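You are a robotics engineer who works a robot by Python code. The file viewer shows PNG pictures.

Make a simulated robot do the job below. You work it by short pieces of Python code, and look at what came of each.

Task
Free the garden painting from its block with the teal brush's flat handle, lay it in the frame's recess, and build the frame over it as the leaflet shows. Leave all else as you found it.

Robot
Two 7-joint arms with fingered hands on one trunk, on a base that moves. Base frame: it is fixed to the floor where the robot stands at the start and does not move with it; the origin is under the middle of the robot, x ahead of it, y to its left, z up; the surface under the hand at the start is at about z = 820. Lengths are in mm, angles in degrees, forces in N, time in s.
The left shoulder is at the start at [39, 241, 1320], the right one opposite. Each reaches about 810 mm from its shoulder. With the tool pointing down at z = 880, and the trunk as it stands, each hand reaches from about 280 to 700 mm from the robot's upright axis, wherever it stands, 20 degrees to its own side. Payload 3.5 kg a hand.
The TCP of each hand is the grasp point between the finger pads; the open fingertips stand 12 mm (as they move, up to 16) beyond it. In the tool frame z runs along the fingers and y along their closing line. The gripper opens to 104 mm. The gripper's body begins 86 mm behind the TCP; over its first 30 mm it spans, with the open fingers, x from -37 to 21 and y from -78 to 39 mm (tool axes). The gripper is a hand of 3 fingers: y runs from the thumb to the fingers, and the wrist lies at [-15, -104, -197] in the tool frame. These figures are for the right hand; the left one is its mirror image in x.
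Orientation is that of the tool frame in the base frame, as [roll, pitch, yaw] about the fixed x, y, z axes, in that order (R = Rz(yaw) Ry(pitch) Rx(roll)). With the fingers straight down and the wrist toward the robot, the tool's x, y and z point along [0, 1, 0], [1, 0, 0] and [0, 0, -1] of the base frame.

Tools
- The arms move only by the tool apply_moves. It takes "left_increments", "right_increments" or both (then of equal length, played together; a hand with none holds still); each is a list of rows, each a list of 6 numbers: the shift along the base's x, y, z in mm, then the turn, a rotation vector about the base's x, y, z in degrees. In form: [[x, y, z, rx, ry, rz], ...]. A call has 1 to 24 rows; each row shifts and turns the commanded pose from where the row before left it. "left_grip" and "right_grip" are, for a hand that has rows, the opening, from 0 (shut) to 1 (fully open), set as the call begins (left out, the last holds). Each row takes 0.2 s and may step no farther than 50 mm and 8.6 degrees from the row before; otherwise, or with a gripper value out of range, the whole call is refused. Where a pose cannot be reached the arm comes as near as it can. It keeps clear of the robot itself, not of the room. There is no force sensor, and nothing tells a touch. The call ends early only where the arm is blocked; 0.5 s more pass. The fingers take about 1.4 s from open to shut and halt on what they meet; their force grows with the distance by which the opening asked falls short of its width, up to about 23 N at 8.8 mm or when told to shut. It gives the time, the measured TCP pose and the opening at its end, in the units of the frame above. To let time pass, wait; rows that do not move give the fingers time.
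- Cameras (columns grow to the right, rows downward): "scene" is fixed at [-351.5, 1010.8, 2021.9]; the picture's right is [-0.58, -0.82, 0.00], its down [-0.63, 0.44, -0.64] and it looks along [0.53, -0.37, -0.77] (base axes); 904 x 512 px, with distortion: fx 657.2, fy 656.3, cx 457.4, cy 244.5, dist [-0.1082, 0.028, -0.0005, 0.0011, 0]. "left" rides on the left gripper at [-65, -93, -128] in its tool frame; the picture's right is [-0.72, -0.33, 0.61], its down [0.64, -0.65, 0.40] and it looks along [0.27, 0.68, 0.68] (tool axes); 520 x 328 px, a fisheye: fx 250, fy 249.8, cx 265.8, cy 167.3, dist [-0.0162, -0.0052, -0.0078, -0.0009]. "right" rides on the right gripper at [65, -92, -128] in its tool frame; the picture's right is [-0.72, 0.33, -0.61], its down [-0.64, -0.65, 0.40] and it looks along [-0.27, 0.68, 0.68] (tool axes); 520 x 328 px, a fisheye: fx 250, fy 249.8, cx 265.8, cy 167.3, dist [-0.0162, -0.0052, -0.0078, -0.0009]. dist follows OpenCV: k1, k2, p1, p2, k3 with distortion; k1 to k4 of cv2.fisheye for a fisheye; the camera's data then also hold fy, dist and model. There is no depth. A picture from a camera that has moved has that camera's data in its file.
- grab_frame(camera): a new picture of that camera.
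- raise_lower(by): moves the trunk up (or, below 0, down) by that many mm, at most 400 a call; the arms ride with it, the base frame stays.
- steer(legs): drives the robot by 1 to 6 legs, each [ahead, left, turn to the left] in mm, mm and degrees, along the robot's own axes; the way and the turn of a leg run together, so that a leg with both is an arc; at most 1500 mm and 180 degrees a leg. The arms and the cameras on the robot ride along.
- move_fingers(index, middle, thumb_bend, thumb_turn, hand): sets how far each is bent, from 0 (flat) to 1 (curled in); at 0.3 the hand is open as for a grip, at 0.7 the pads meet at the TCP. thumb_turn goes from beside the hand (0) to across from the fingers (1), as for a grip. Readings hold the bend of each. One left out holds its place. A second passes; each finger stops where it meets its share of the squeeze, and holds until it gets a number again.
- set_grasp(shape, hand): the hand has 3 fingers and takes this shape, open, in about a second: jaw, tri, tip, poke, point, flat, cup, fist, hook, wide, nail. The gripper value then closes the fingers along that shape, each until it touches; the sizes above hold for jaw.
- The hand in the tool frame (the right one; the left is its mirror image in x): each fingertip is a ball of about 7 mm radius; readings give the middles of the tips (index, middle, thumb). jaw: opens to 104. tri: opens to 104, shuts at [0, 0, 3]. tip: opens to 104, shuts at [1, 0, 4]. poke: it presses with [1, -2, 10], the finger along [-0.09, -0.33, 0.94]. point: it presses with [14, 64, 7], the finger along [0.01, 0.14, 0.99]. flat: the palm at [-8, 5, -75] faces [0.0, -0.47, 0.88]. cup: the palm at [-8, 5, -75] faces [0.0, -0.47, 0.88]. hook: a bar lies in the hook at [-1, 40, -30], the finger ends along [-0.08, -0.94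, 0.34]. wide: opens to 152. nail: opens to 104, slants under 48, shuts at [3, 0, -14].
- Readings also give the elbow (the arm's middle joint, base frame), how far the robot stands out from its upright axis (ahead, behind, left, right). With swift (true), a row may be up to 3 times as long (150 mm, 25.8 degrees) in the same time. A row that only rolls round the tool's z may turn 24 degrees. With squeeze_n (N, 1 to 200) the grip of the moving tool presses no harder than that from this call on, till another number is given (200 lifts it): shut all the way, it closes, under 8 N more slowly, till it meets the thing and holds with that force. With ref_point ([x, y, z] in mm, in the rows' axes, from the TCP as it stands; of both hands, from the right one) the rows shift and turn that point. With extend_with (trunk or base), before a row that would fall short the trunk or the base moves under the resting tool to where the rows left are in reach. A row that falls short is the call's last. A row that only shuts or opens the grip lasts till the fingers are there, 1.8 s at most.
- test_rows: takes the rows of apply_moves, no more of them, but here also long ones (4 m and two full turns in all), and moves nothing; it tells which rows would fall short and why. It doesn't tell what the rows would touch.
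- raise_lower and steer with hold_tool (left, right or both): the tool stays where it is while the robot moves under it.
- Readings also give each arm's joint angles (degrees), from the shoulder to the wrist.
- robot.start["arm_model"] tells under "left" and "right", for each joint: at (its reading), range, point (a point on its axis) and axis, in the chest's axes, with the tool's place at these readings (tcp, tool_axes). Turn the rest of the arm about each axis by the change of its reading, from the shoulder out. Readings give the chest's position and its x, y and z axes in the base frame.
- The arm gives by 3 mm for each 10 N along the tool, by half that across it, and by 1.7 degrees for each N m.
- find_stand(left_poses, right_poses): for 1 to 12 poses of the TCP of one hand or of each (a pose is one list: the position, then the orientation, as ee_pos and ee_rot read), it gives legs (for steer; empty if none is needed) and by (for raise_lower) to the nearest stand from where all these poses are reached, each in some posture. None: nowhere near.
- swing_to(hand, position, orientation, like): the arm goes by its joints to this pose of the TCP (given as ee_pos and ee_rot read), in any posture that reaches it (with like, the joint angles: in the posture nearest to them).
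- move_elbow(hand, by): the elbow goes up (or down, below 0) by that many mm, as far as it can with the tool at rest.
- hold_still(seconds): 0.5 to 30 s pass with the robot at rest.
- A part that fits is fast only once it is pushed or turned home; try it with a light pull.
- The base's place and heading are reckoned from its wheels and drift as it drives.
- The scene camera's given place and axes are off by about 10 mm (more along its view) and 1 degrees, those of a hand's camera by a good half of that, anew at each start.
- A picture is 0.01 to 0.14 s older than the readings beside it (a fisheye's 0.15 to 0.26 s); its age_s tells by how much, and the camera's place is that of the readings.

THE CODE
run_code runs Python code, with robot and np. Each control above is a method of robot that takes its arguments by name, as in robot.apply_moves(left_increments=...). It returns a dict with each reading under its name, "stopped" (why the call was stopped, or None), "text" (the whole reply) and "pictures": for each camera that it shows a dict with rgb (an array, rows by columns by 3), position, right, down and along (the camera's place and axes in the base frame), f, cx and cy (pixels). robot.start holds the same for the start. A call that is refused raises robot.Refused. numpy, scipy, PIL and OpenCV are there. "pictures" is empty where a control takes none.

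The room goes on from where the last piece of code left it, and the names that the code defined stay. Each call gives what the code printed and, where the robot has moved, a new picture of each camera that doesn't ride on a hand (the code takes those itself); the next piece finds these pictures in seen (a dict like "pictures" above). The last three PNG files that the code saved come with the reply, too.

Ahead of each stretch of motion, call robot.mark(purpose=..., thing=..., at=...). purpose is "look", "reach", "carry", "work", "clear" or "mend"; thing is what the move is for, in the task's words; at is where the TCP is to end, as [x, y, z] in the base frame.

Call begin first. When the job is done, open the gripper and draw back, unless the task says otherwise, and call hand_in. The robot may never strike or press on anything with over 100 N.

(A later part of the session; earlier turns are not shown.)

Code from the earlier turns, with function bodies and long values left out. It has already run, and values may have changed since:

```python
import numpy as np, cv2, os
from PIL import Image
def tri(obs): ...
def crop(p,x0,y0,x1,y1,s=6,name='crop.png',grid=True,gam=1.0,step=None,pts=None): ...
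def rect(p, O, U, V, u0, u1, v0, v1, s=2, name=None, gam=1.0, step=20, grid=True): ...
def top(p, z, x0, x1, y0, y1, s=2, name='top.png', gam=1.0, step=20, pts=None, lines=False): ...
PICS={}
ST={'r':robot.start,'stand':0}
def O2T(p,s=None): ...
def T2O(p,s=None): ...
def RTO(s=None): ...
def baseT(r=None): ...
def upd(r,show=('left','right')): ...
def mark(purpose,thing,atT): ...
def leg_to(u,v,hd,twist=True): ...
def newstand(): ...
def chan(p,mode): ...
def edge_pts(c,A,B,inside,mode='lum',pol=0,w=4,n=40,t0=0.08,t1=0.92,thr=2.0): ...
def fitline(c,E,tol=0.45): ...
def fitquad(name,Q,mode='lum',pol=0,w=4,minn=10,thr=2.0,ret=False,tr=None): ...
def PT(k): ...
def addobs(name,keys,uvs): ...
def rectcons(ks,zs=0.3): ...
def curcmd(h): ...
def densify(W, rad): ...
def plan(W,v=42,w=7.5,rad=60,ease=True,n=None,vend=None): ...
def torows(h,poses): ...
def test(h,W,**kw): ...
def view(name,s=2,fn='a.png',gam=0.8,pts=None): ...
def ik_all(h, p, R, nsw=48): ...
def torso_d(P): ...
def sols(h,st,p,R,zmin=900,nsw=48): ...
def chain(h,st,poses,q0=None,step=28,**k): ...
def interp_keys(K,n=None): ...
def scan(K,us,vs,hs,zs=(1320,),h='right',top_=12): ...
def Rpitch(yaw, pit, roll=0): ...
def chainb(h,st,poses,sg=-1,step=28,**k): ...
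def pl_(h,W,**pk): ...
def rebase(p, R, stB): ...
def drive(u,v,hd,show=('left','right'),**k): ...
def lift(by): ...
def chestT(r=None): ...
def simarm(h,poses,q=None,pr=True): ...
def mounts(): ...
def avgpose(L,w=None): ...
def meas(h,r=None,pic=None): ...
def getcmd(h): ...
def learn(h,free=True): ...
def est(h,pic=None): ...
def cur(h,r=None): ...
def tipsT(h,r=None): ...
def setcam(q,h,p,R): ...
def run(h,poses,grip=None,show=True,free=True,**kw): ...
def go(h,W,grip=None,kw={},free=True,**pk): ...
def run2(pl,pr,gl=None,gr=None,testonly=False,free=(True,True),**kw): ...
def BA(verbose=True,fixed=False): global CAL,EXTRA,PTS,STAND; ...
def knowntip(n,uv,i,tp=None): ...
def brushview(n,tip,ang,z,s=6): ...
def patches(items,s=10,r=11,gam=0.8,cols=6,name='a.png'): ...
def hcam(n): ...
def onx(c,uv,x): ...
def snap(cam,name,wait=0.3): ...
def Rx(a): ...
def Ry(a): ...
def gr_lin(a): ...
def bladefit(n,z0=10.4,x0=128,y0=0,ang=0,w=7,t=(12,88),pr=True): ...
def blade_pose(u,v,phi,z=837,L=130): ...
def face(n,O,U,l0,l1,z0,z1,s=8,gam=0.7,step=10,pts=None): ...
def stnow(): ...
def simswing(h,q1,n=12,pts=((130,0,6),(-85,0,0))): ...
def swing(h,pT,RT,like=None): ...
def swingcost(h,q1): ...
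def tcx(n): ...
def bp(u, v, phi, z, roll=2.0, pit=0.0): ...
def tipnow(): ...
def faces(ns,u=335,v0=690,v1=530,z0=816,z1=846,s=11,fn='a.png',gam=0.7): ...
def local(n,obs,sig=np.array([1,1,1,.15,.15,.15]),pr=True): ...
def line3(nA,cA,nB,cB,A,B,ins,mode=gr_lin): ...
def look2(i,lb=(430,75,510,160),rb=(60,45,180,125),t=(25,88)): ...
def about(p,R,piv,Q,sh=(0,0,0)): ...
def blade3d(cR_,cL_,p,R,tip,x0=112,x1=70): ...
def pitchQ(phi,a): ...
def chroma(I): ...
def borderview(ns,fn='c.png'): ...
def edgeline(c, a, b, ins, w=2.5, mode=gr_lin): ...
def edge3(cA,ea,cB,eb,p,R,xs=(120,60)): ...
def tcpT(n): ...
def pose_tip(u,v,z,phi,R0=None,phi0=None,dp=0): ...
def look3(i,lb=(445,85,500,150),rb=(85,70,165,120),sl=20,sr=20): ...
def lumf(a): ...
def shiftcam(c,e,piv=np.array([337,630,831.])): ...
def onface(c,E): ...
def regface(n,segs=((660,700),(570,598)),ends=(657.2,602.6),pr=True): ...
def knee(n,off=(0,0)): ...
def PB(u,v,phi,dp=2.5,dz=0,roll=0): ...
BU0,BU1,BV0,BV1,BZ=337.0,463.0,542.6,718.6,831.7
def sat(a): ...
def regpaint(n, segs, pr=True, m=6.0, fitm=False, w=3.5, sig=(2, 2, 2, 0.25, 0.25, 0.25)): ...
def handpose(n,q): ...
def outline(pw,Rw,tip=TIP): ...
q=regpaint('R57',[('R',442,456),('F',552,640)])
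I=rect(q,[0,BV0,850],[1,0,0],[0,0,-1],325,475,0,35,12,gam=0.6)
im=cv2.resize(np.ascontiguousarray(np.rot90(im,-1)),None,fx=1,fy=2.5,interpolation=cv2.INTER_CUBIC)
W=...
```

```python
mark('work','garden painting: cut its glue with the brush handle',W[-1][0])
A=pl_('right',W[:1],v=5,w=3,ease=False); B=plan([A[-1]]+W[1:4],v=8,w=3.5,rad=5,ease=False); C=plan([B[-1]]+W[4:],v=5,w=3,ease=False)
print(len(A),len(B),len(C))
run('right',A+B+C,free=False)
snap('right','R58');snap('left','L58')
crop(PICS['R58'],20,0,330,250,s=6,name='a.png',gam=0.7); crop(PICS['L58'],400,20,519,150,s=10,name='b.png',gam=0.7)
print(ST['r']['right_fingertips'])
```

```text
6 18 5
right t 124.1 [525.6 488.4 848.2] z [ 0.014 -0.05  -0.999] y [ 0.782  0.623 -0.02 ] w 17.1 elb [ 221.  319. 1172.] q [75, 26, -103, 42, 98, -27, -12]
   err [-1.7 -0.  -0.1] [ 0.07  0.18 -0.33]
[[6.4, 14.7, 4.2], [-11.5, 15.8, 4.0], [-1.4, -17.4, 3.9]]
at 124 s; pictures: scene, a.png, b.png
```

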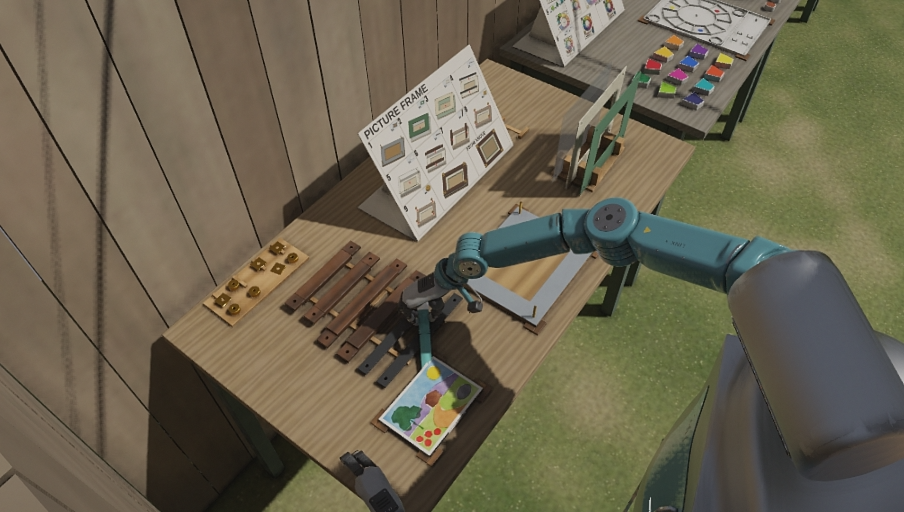

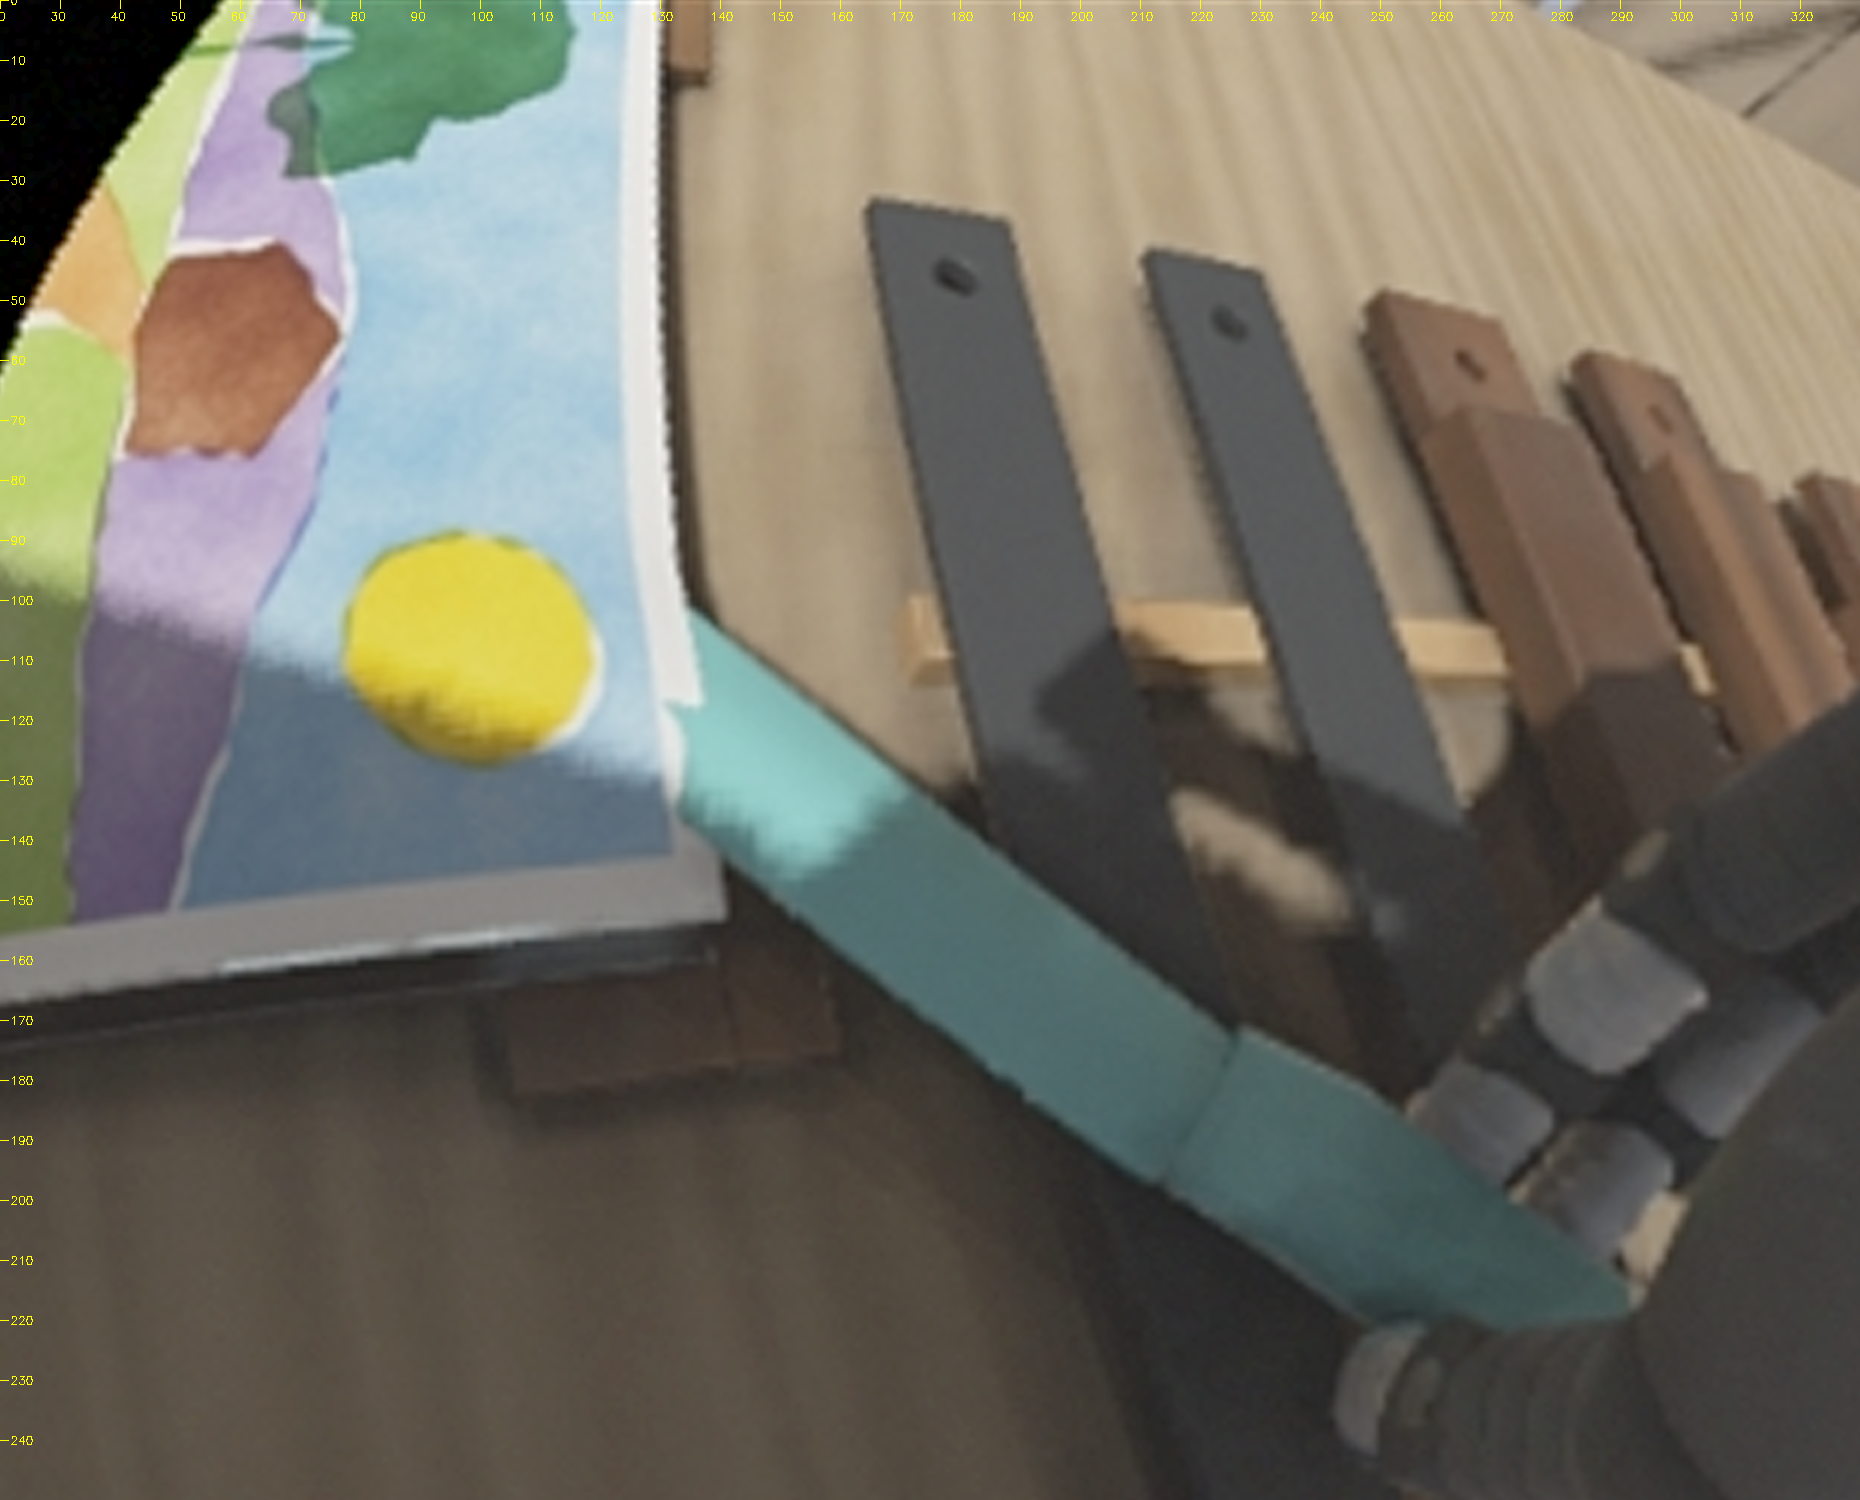

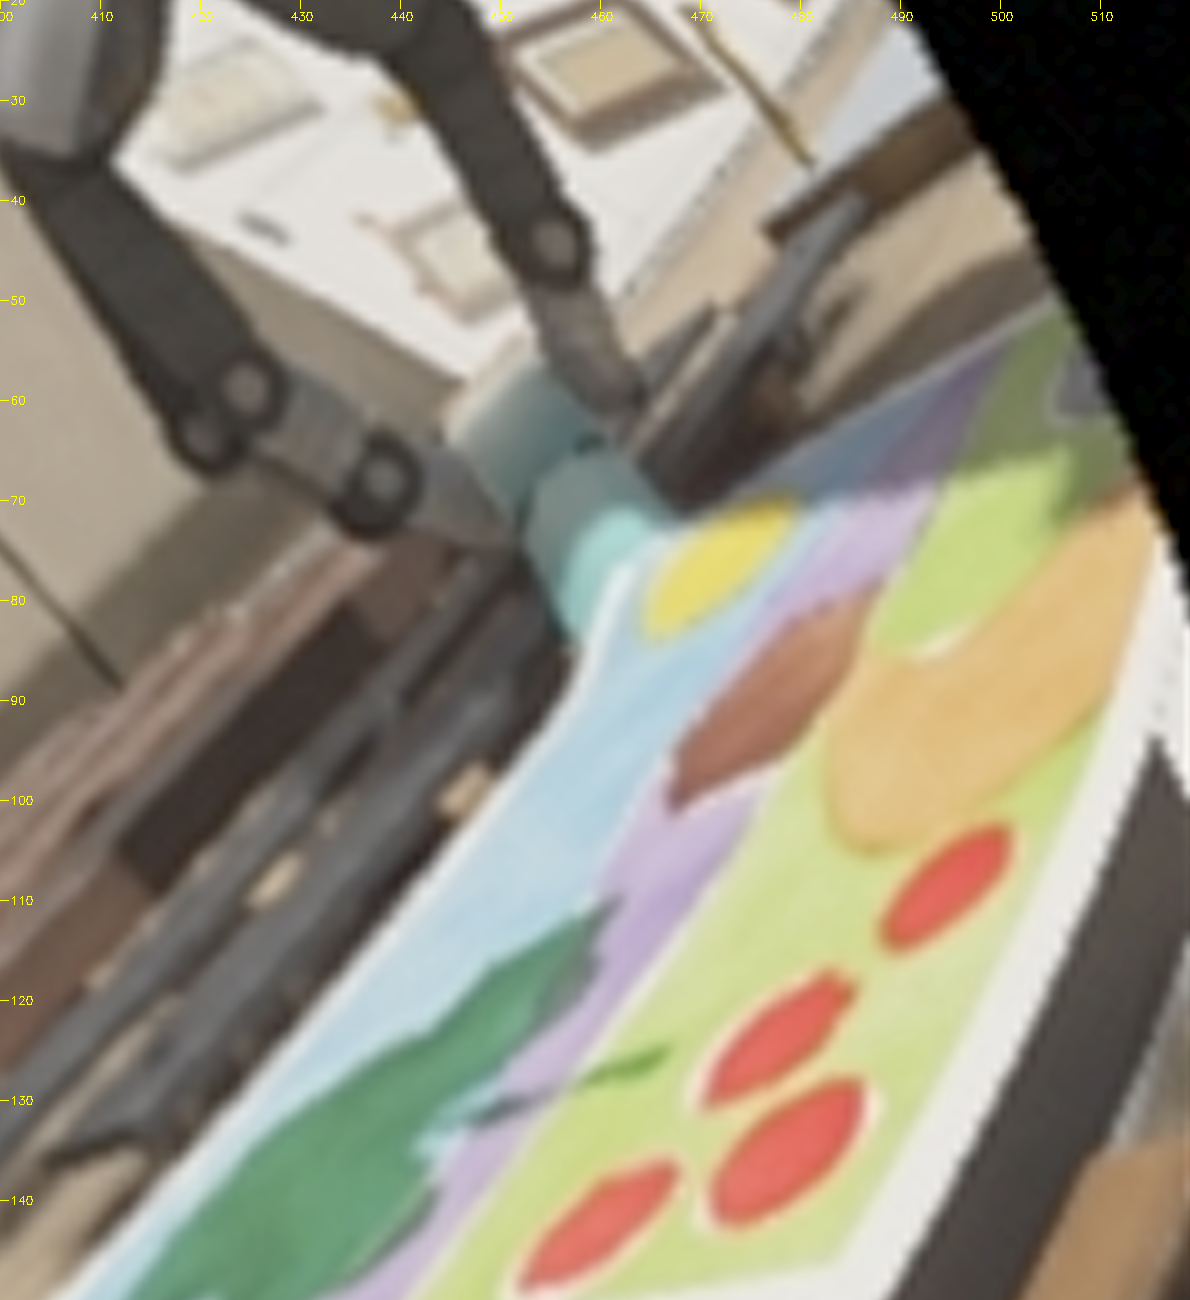

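```python
W=[PB(447,609,129,5.0,-1.2,3)]
mark('work','garden painting: cut its glue with the brush handle',W[-1][0])
go('right',W,v=4.5,w=3,free=False)
snap('right','R59');snap('left','L59')
crop(PICS['R59'],20,40,230,220,s=8,name='a.png',gam=0.7)
A=[crop(PICS[n],435,45,510,120,s=12,name='t.jpg',gam=0.7) for n in('L53','L59')]; Image.fromarray(np.hstack(A)).save('b.png')
```

```text
right t 125.6 [527.3 508.2 848.3] z [ 0.014 -0.049 -0.999] y [ 0.783  0.622 -0.02 ] w 17.1 elb [ 227.  334. 1171.] q [76, 22, -106, 40, 101, -26, -11]
   err [-0.   0.8 -0.1] [ 0.11  0.19 -0.39]
at 126 s; pictures: scene, a.png, b.png
```

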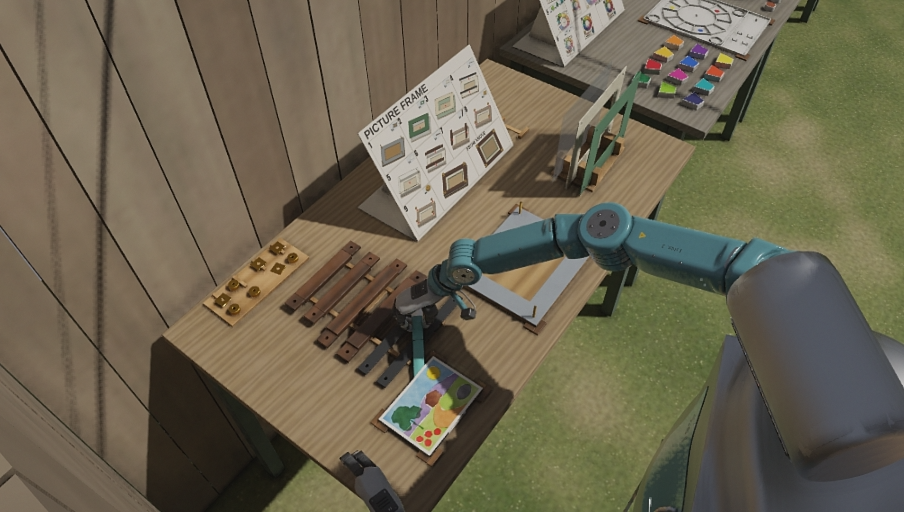

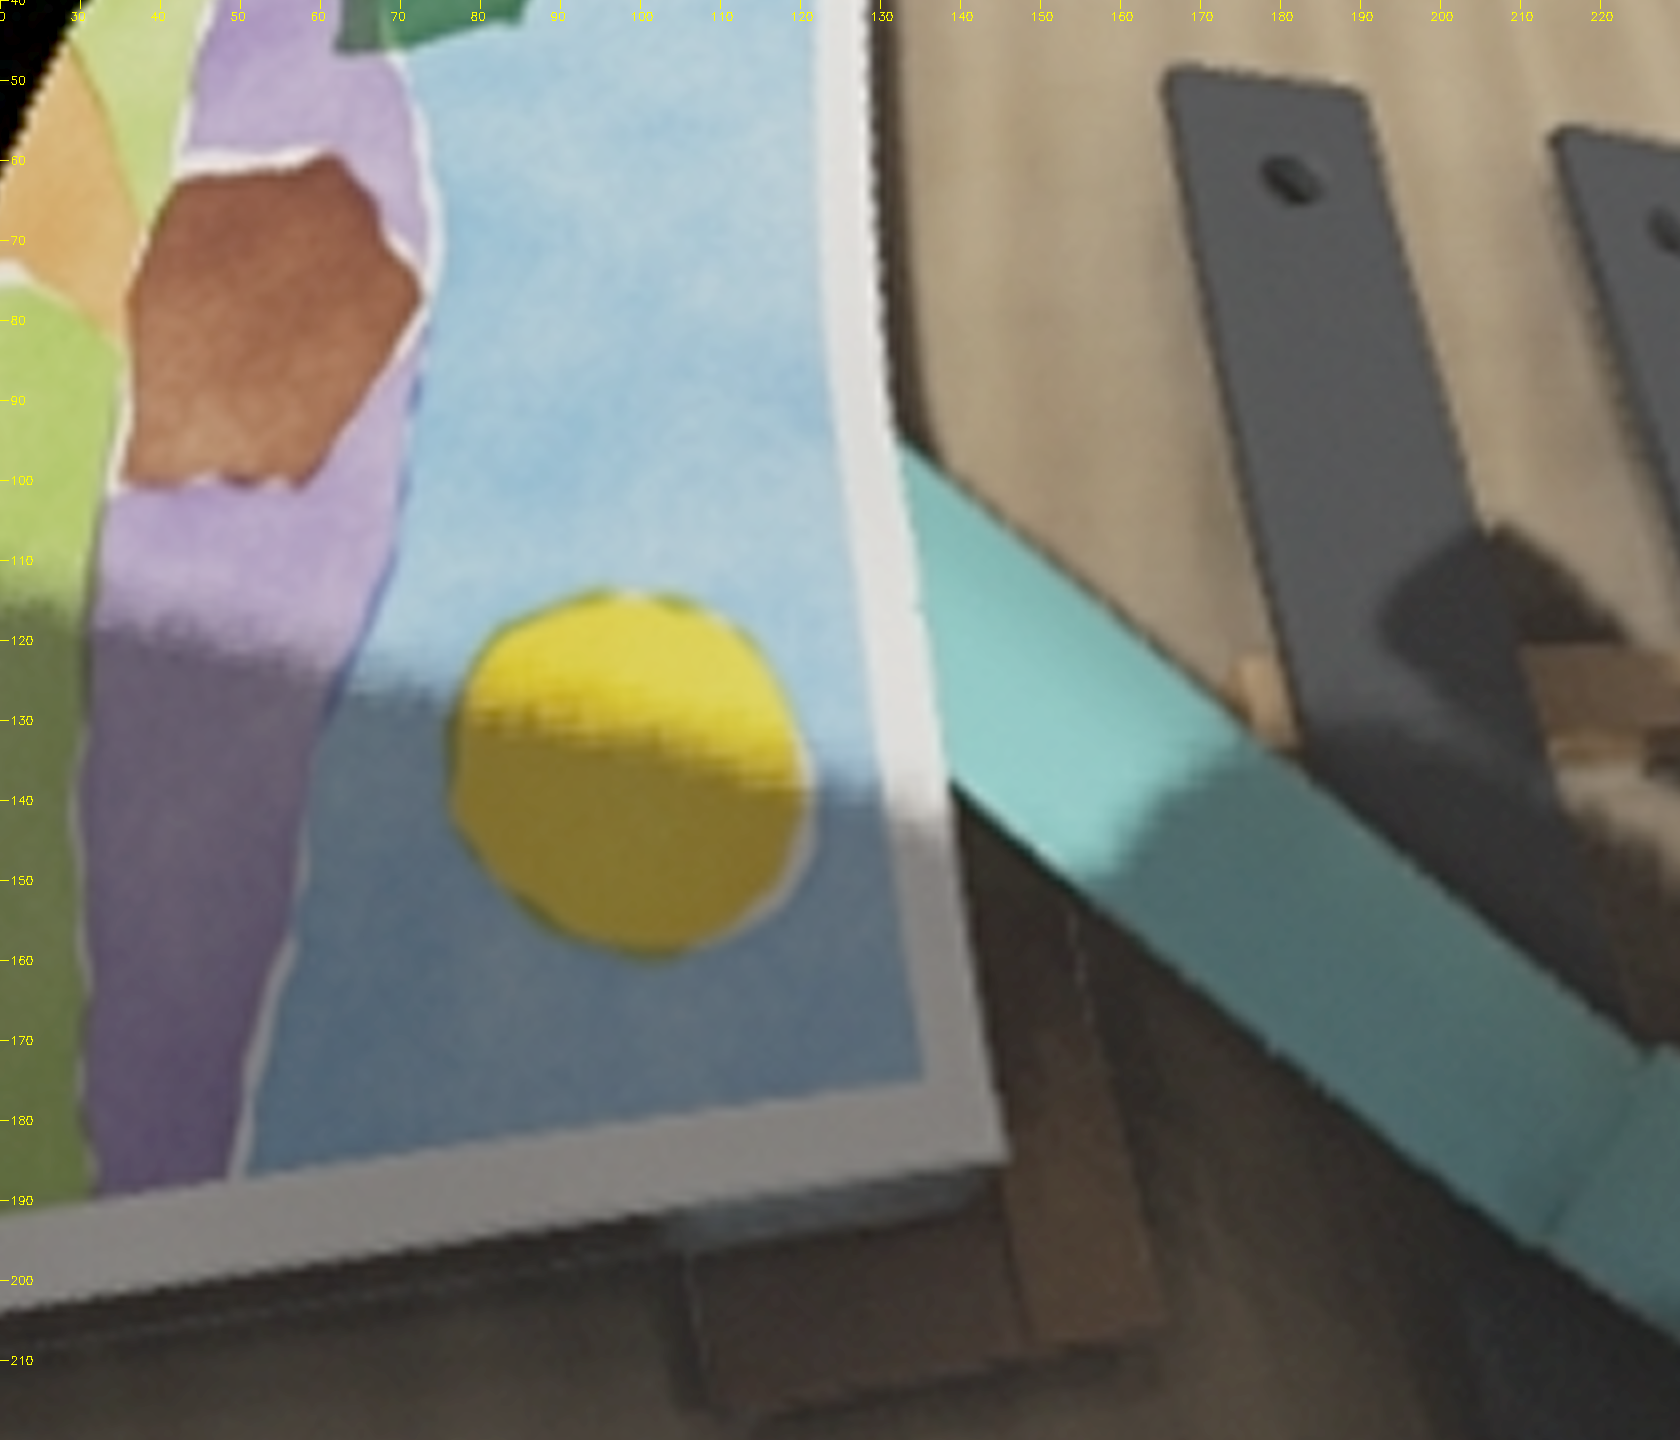

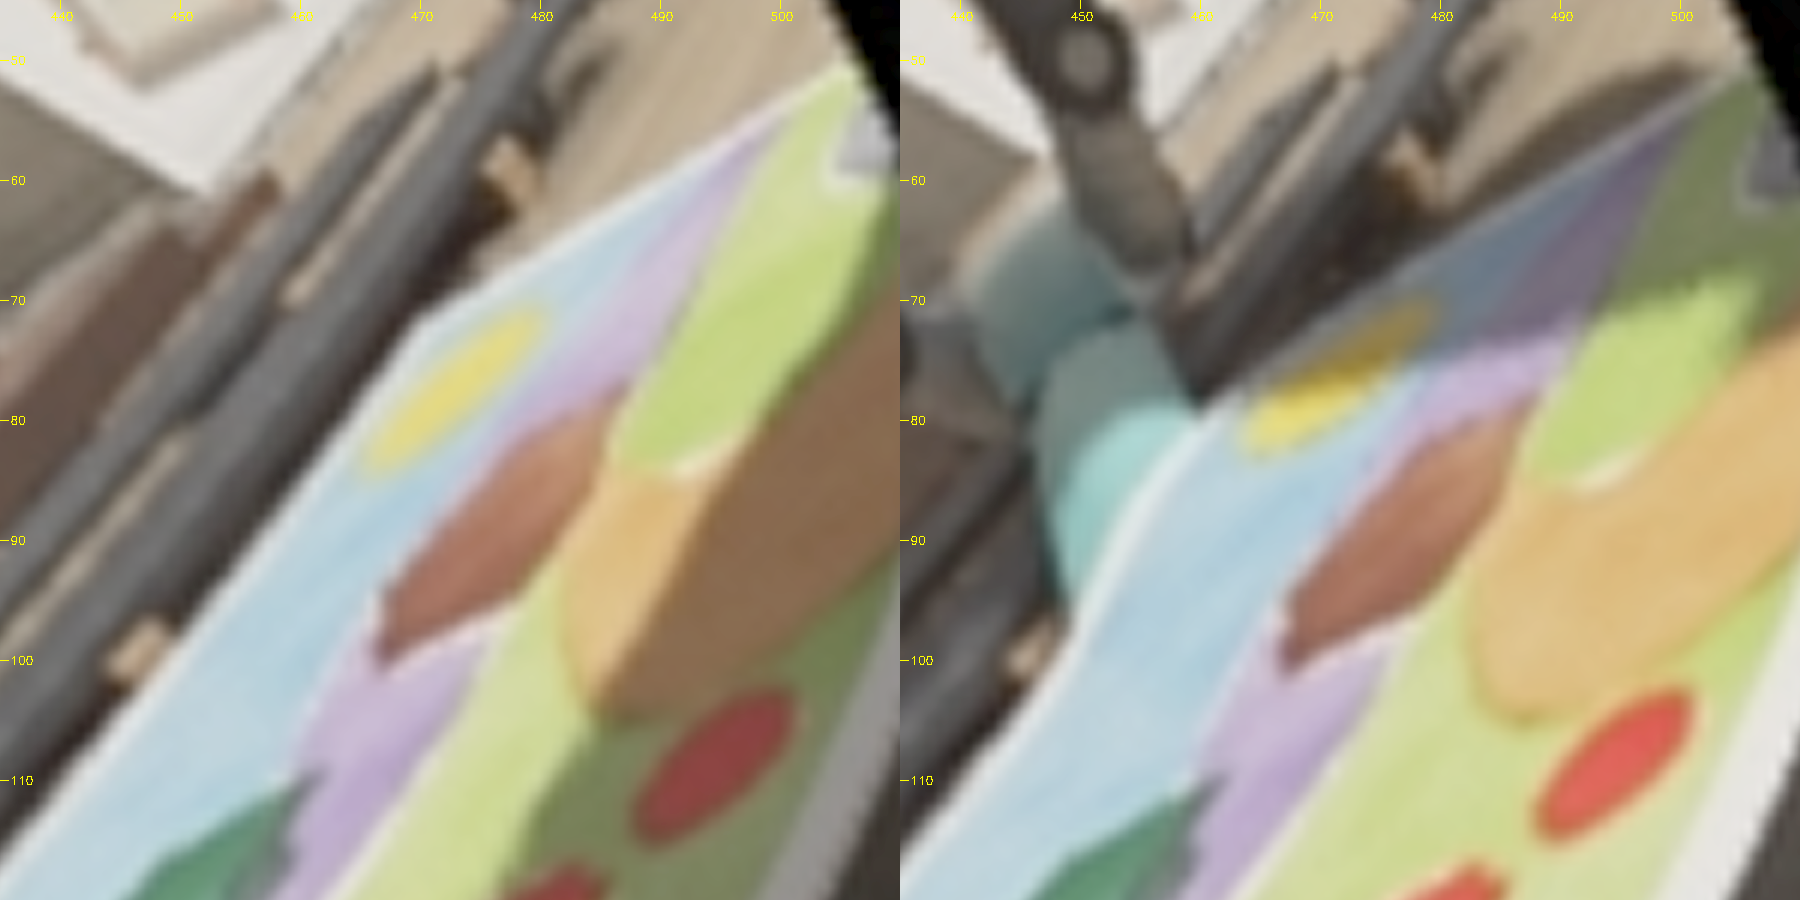

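```python
W=[PB(447,575,127,5.0,-1.2,0),PB(448,561,110,5.0,-1.2,-2),PB(448,557,92,4.6,-1.2,-3),PB(446,556,84,1.8,-1.2,-3)]
W2=[PB(420,556,76,1.7,-1.2,-3)]
mark('mend','garden painting: go back to the glue left at its corner',W2[-1][0])
A=pl_('right',W,v=13,w=4.5,rad=6,ease=False); B=plan([A[-1]]+W2,v=6,w=3,ease=False)
print(len(A),len(B))
run('right',A+B,free=False)
snap('right','R60');snap('left','L60')
crop(PICS['R60'],20,20,330,250,s=6,name='a.png',gam=0.7)
A=[crop(PICS[n],445,35,515,110,s=12,name='t.jpg',gam=0.7) for n in('L53','L60')]; Image.fromarray(np.hstack(A)).save('b.png')
```

```text
13 8
right t 130.4 [386.4 431.1 841.6] z [ 0.084 -0.016 -0.996] y [ 0.967 -0.24   0.085] w 17.5 elb [ 174.  211. 1153.] q [63, 47, -96, 101, 17, -72, 105]
   err [0.1 0.9 0.9] [-0.1   0.07 -0.01]
at 130 s; pictures: scene, a.png, b.png
```

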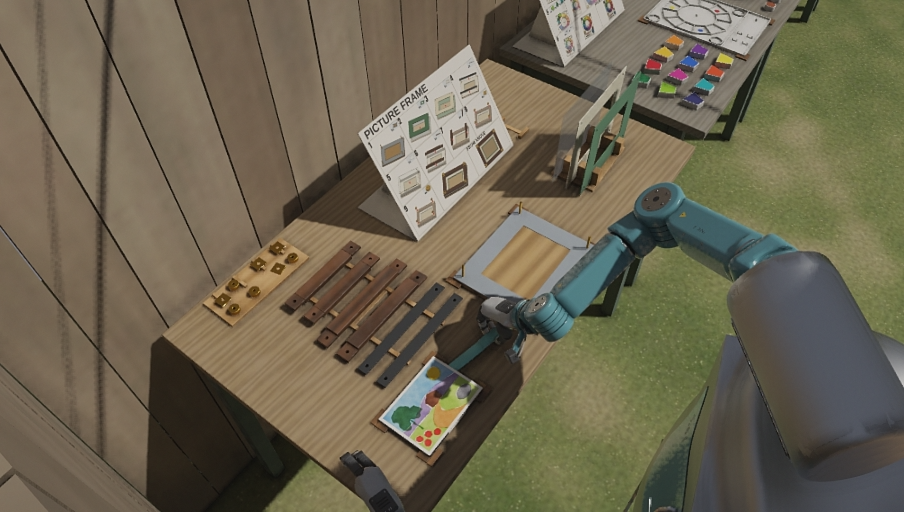

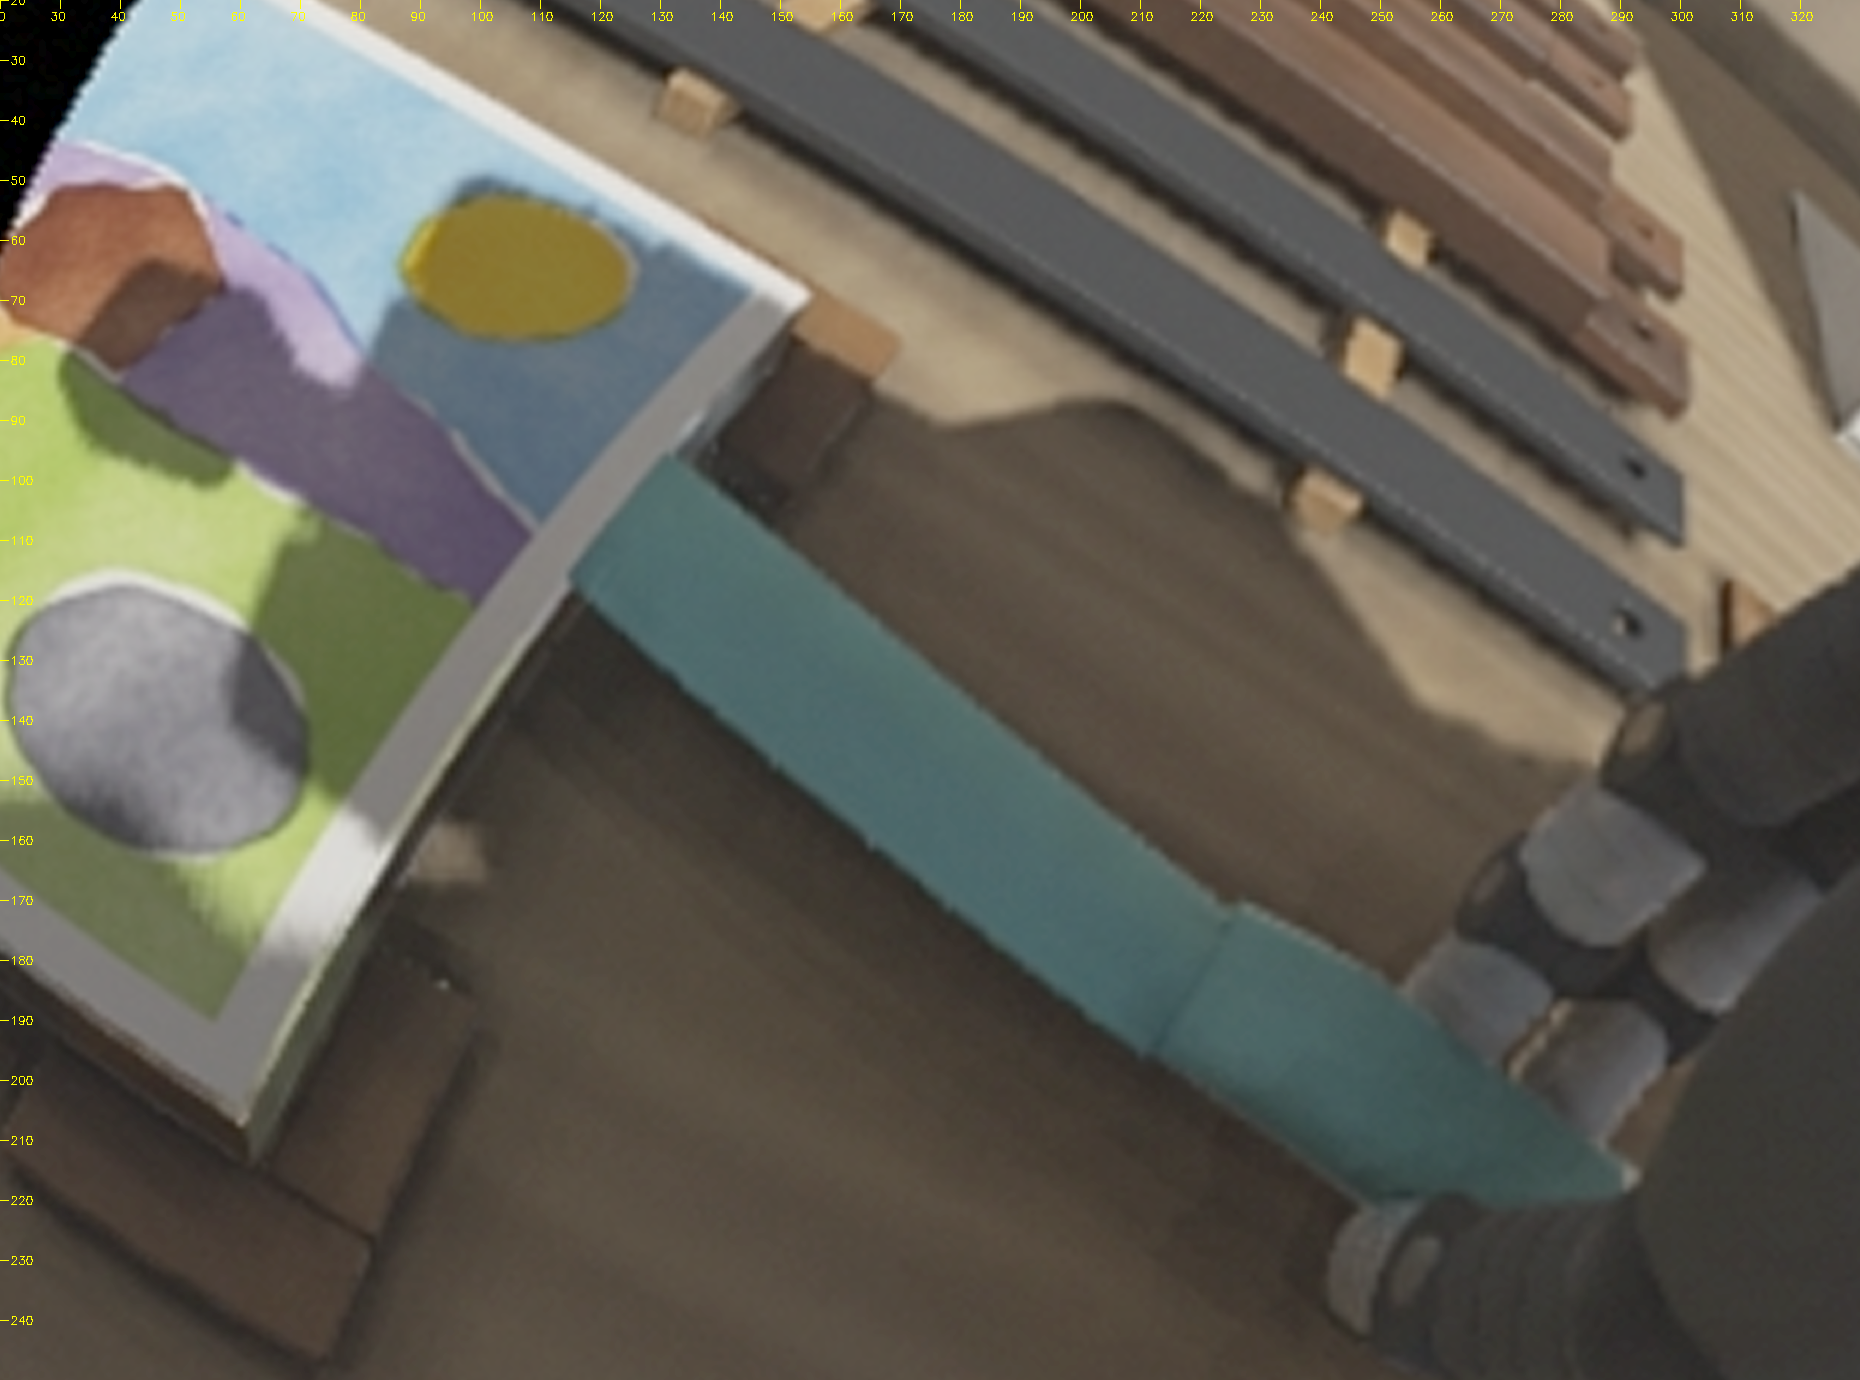

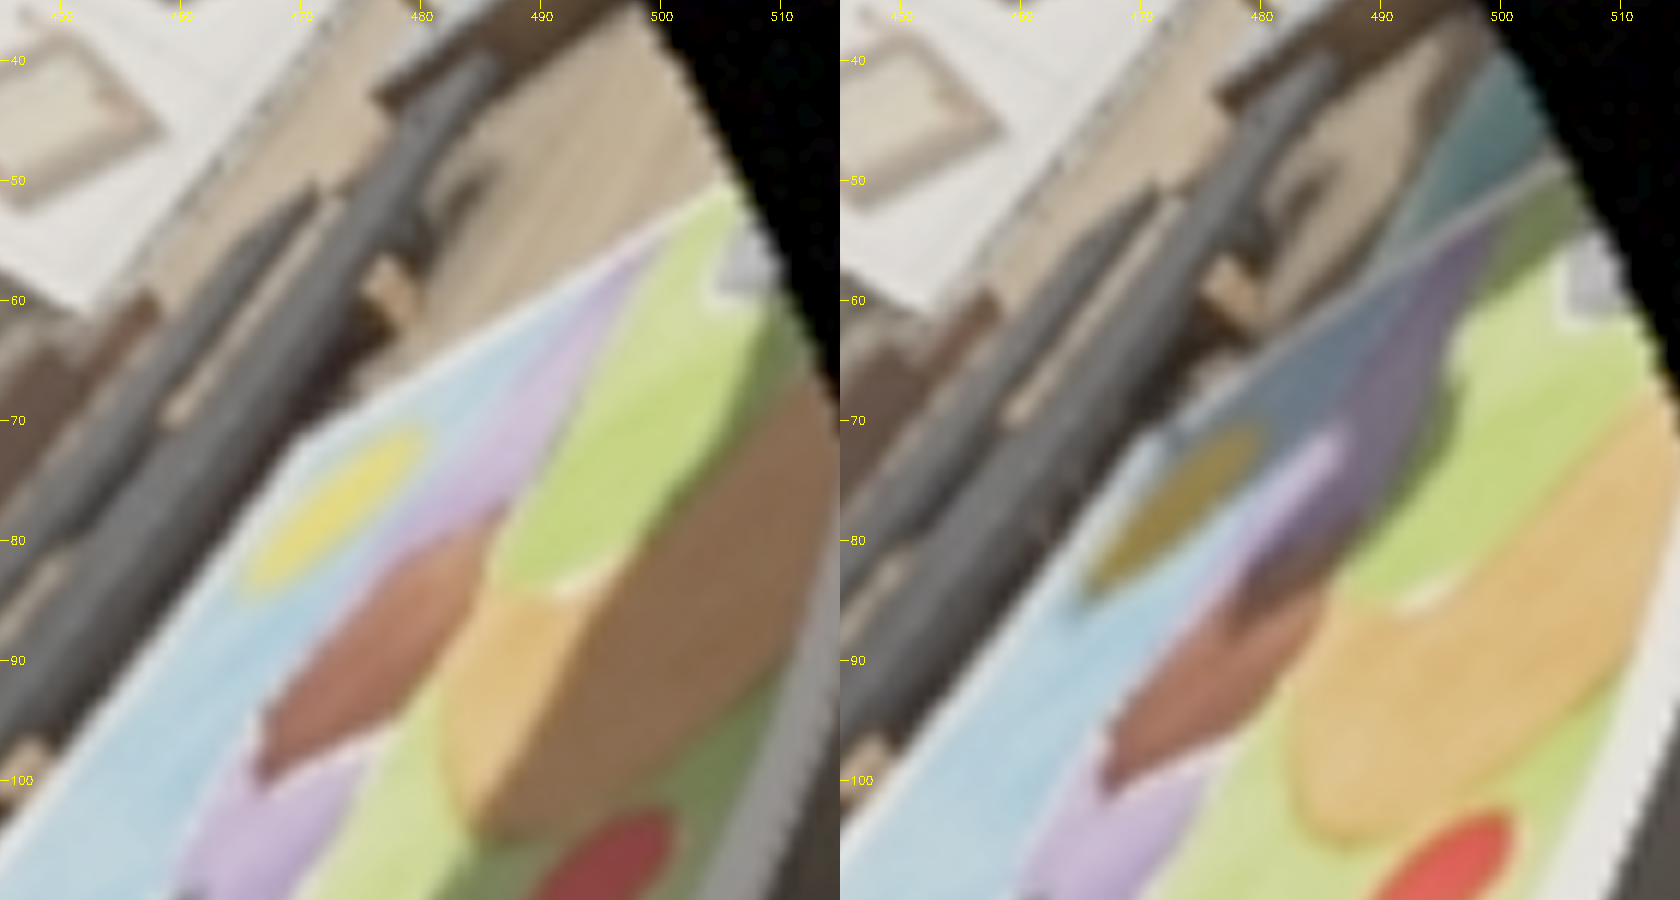

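```python
W=[PB(434,557,57,1.4,-1.2,3)]; W2=[PB(467,557,55,1.3,-1.2,3)]
mark('work','garden painting: cut its glue with the brush handle',W2[-1][0])
A=pl_('right',W,v=9,w=4,ease=False); B=plan([A[-1]]+W2,v=4,w=3,ease=False)
run('right',A+B,free=False)
snap('right','R61');snap('left','L61')
crop(PICS['R61'],20,40,230,220,s=8,name='a.png',gam=0.7)
A=[crop(PICS[n],445,35,515,110,s=12,name='t.jpg',gam=0.7) for n in('L53','L61')]; Image.fromarray(np.hstack(A)).save('b.png')
```

```text
right t 133.4 [390.7 452.2 840.6] z [-0.011  0.019 -1.   ] y [ 0.817 -0.576 -0.02 ] w 17.1 elb [ 190.  257. 1135.] q [63, 37, -89, 91, 29, -85, 114]
   err [-0.2  1.1  0.7] [-0.15  0.22 -0.07]
at 133 s; pictures: scene, a.png, b.png
```

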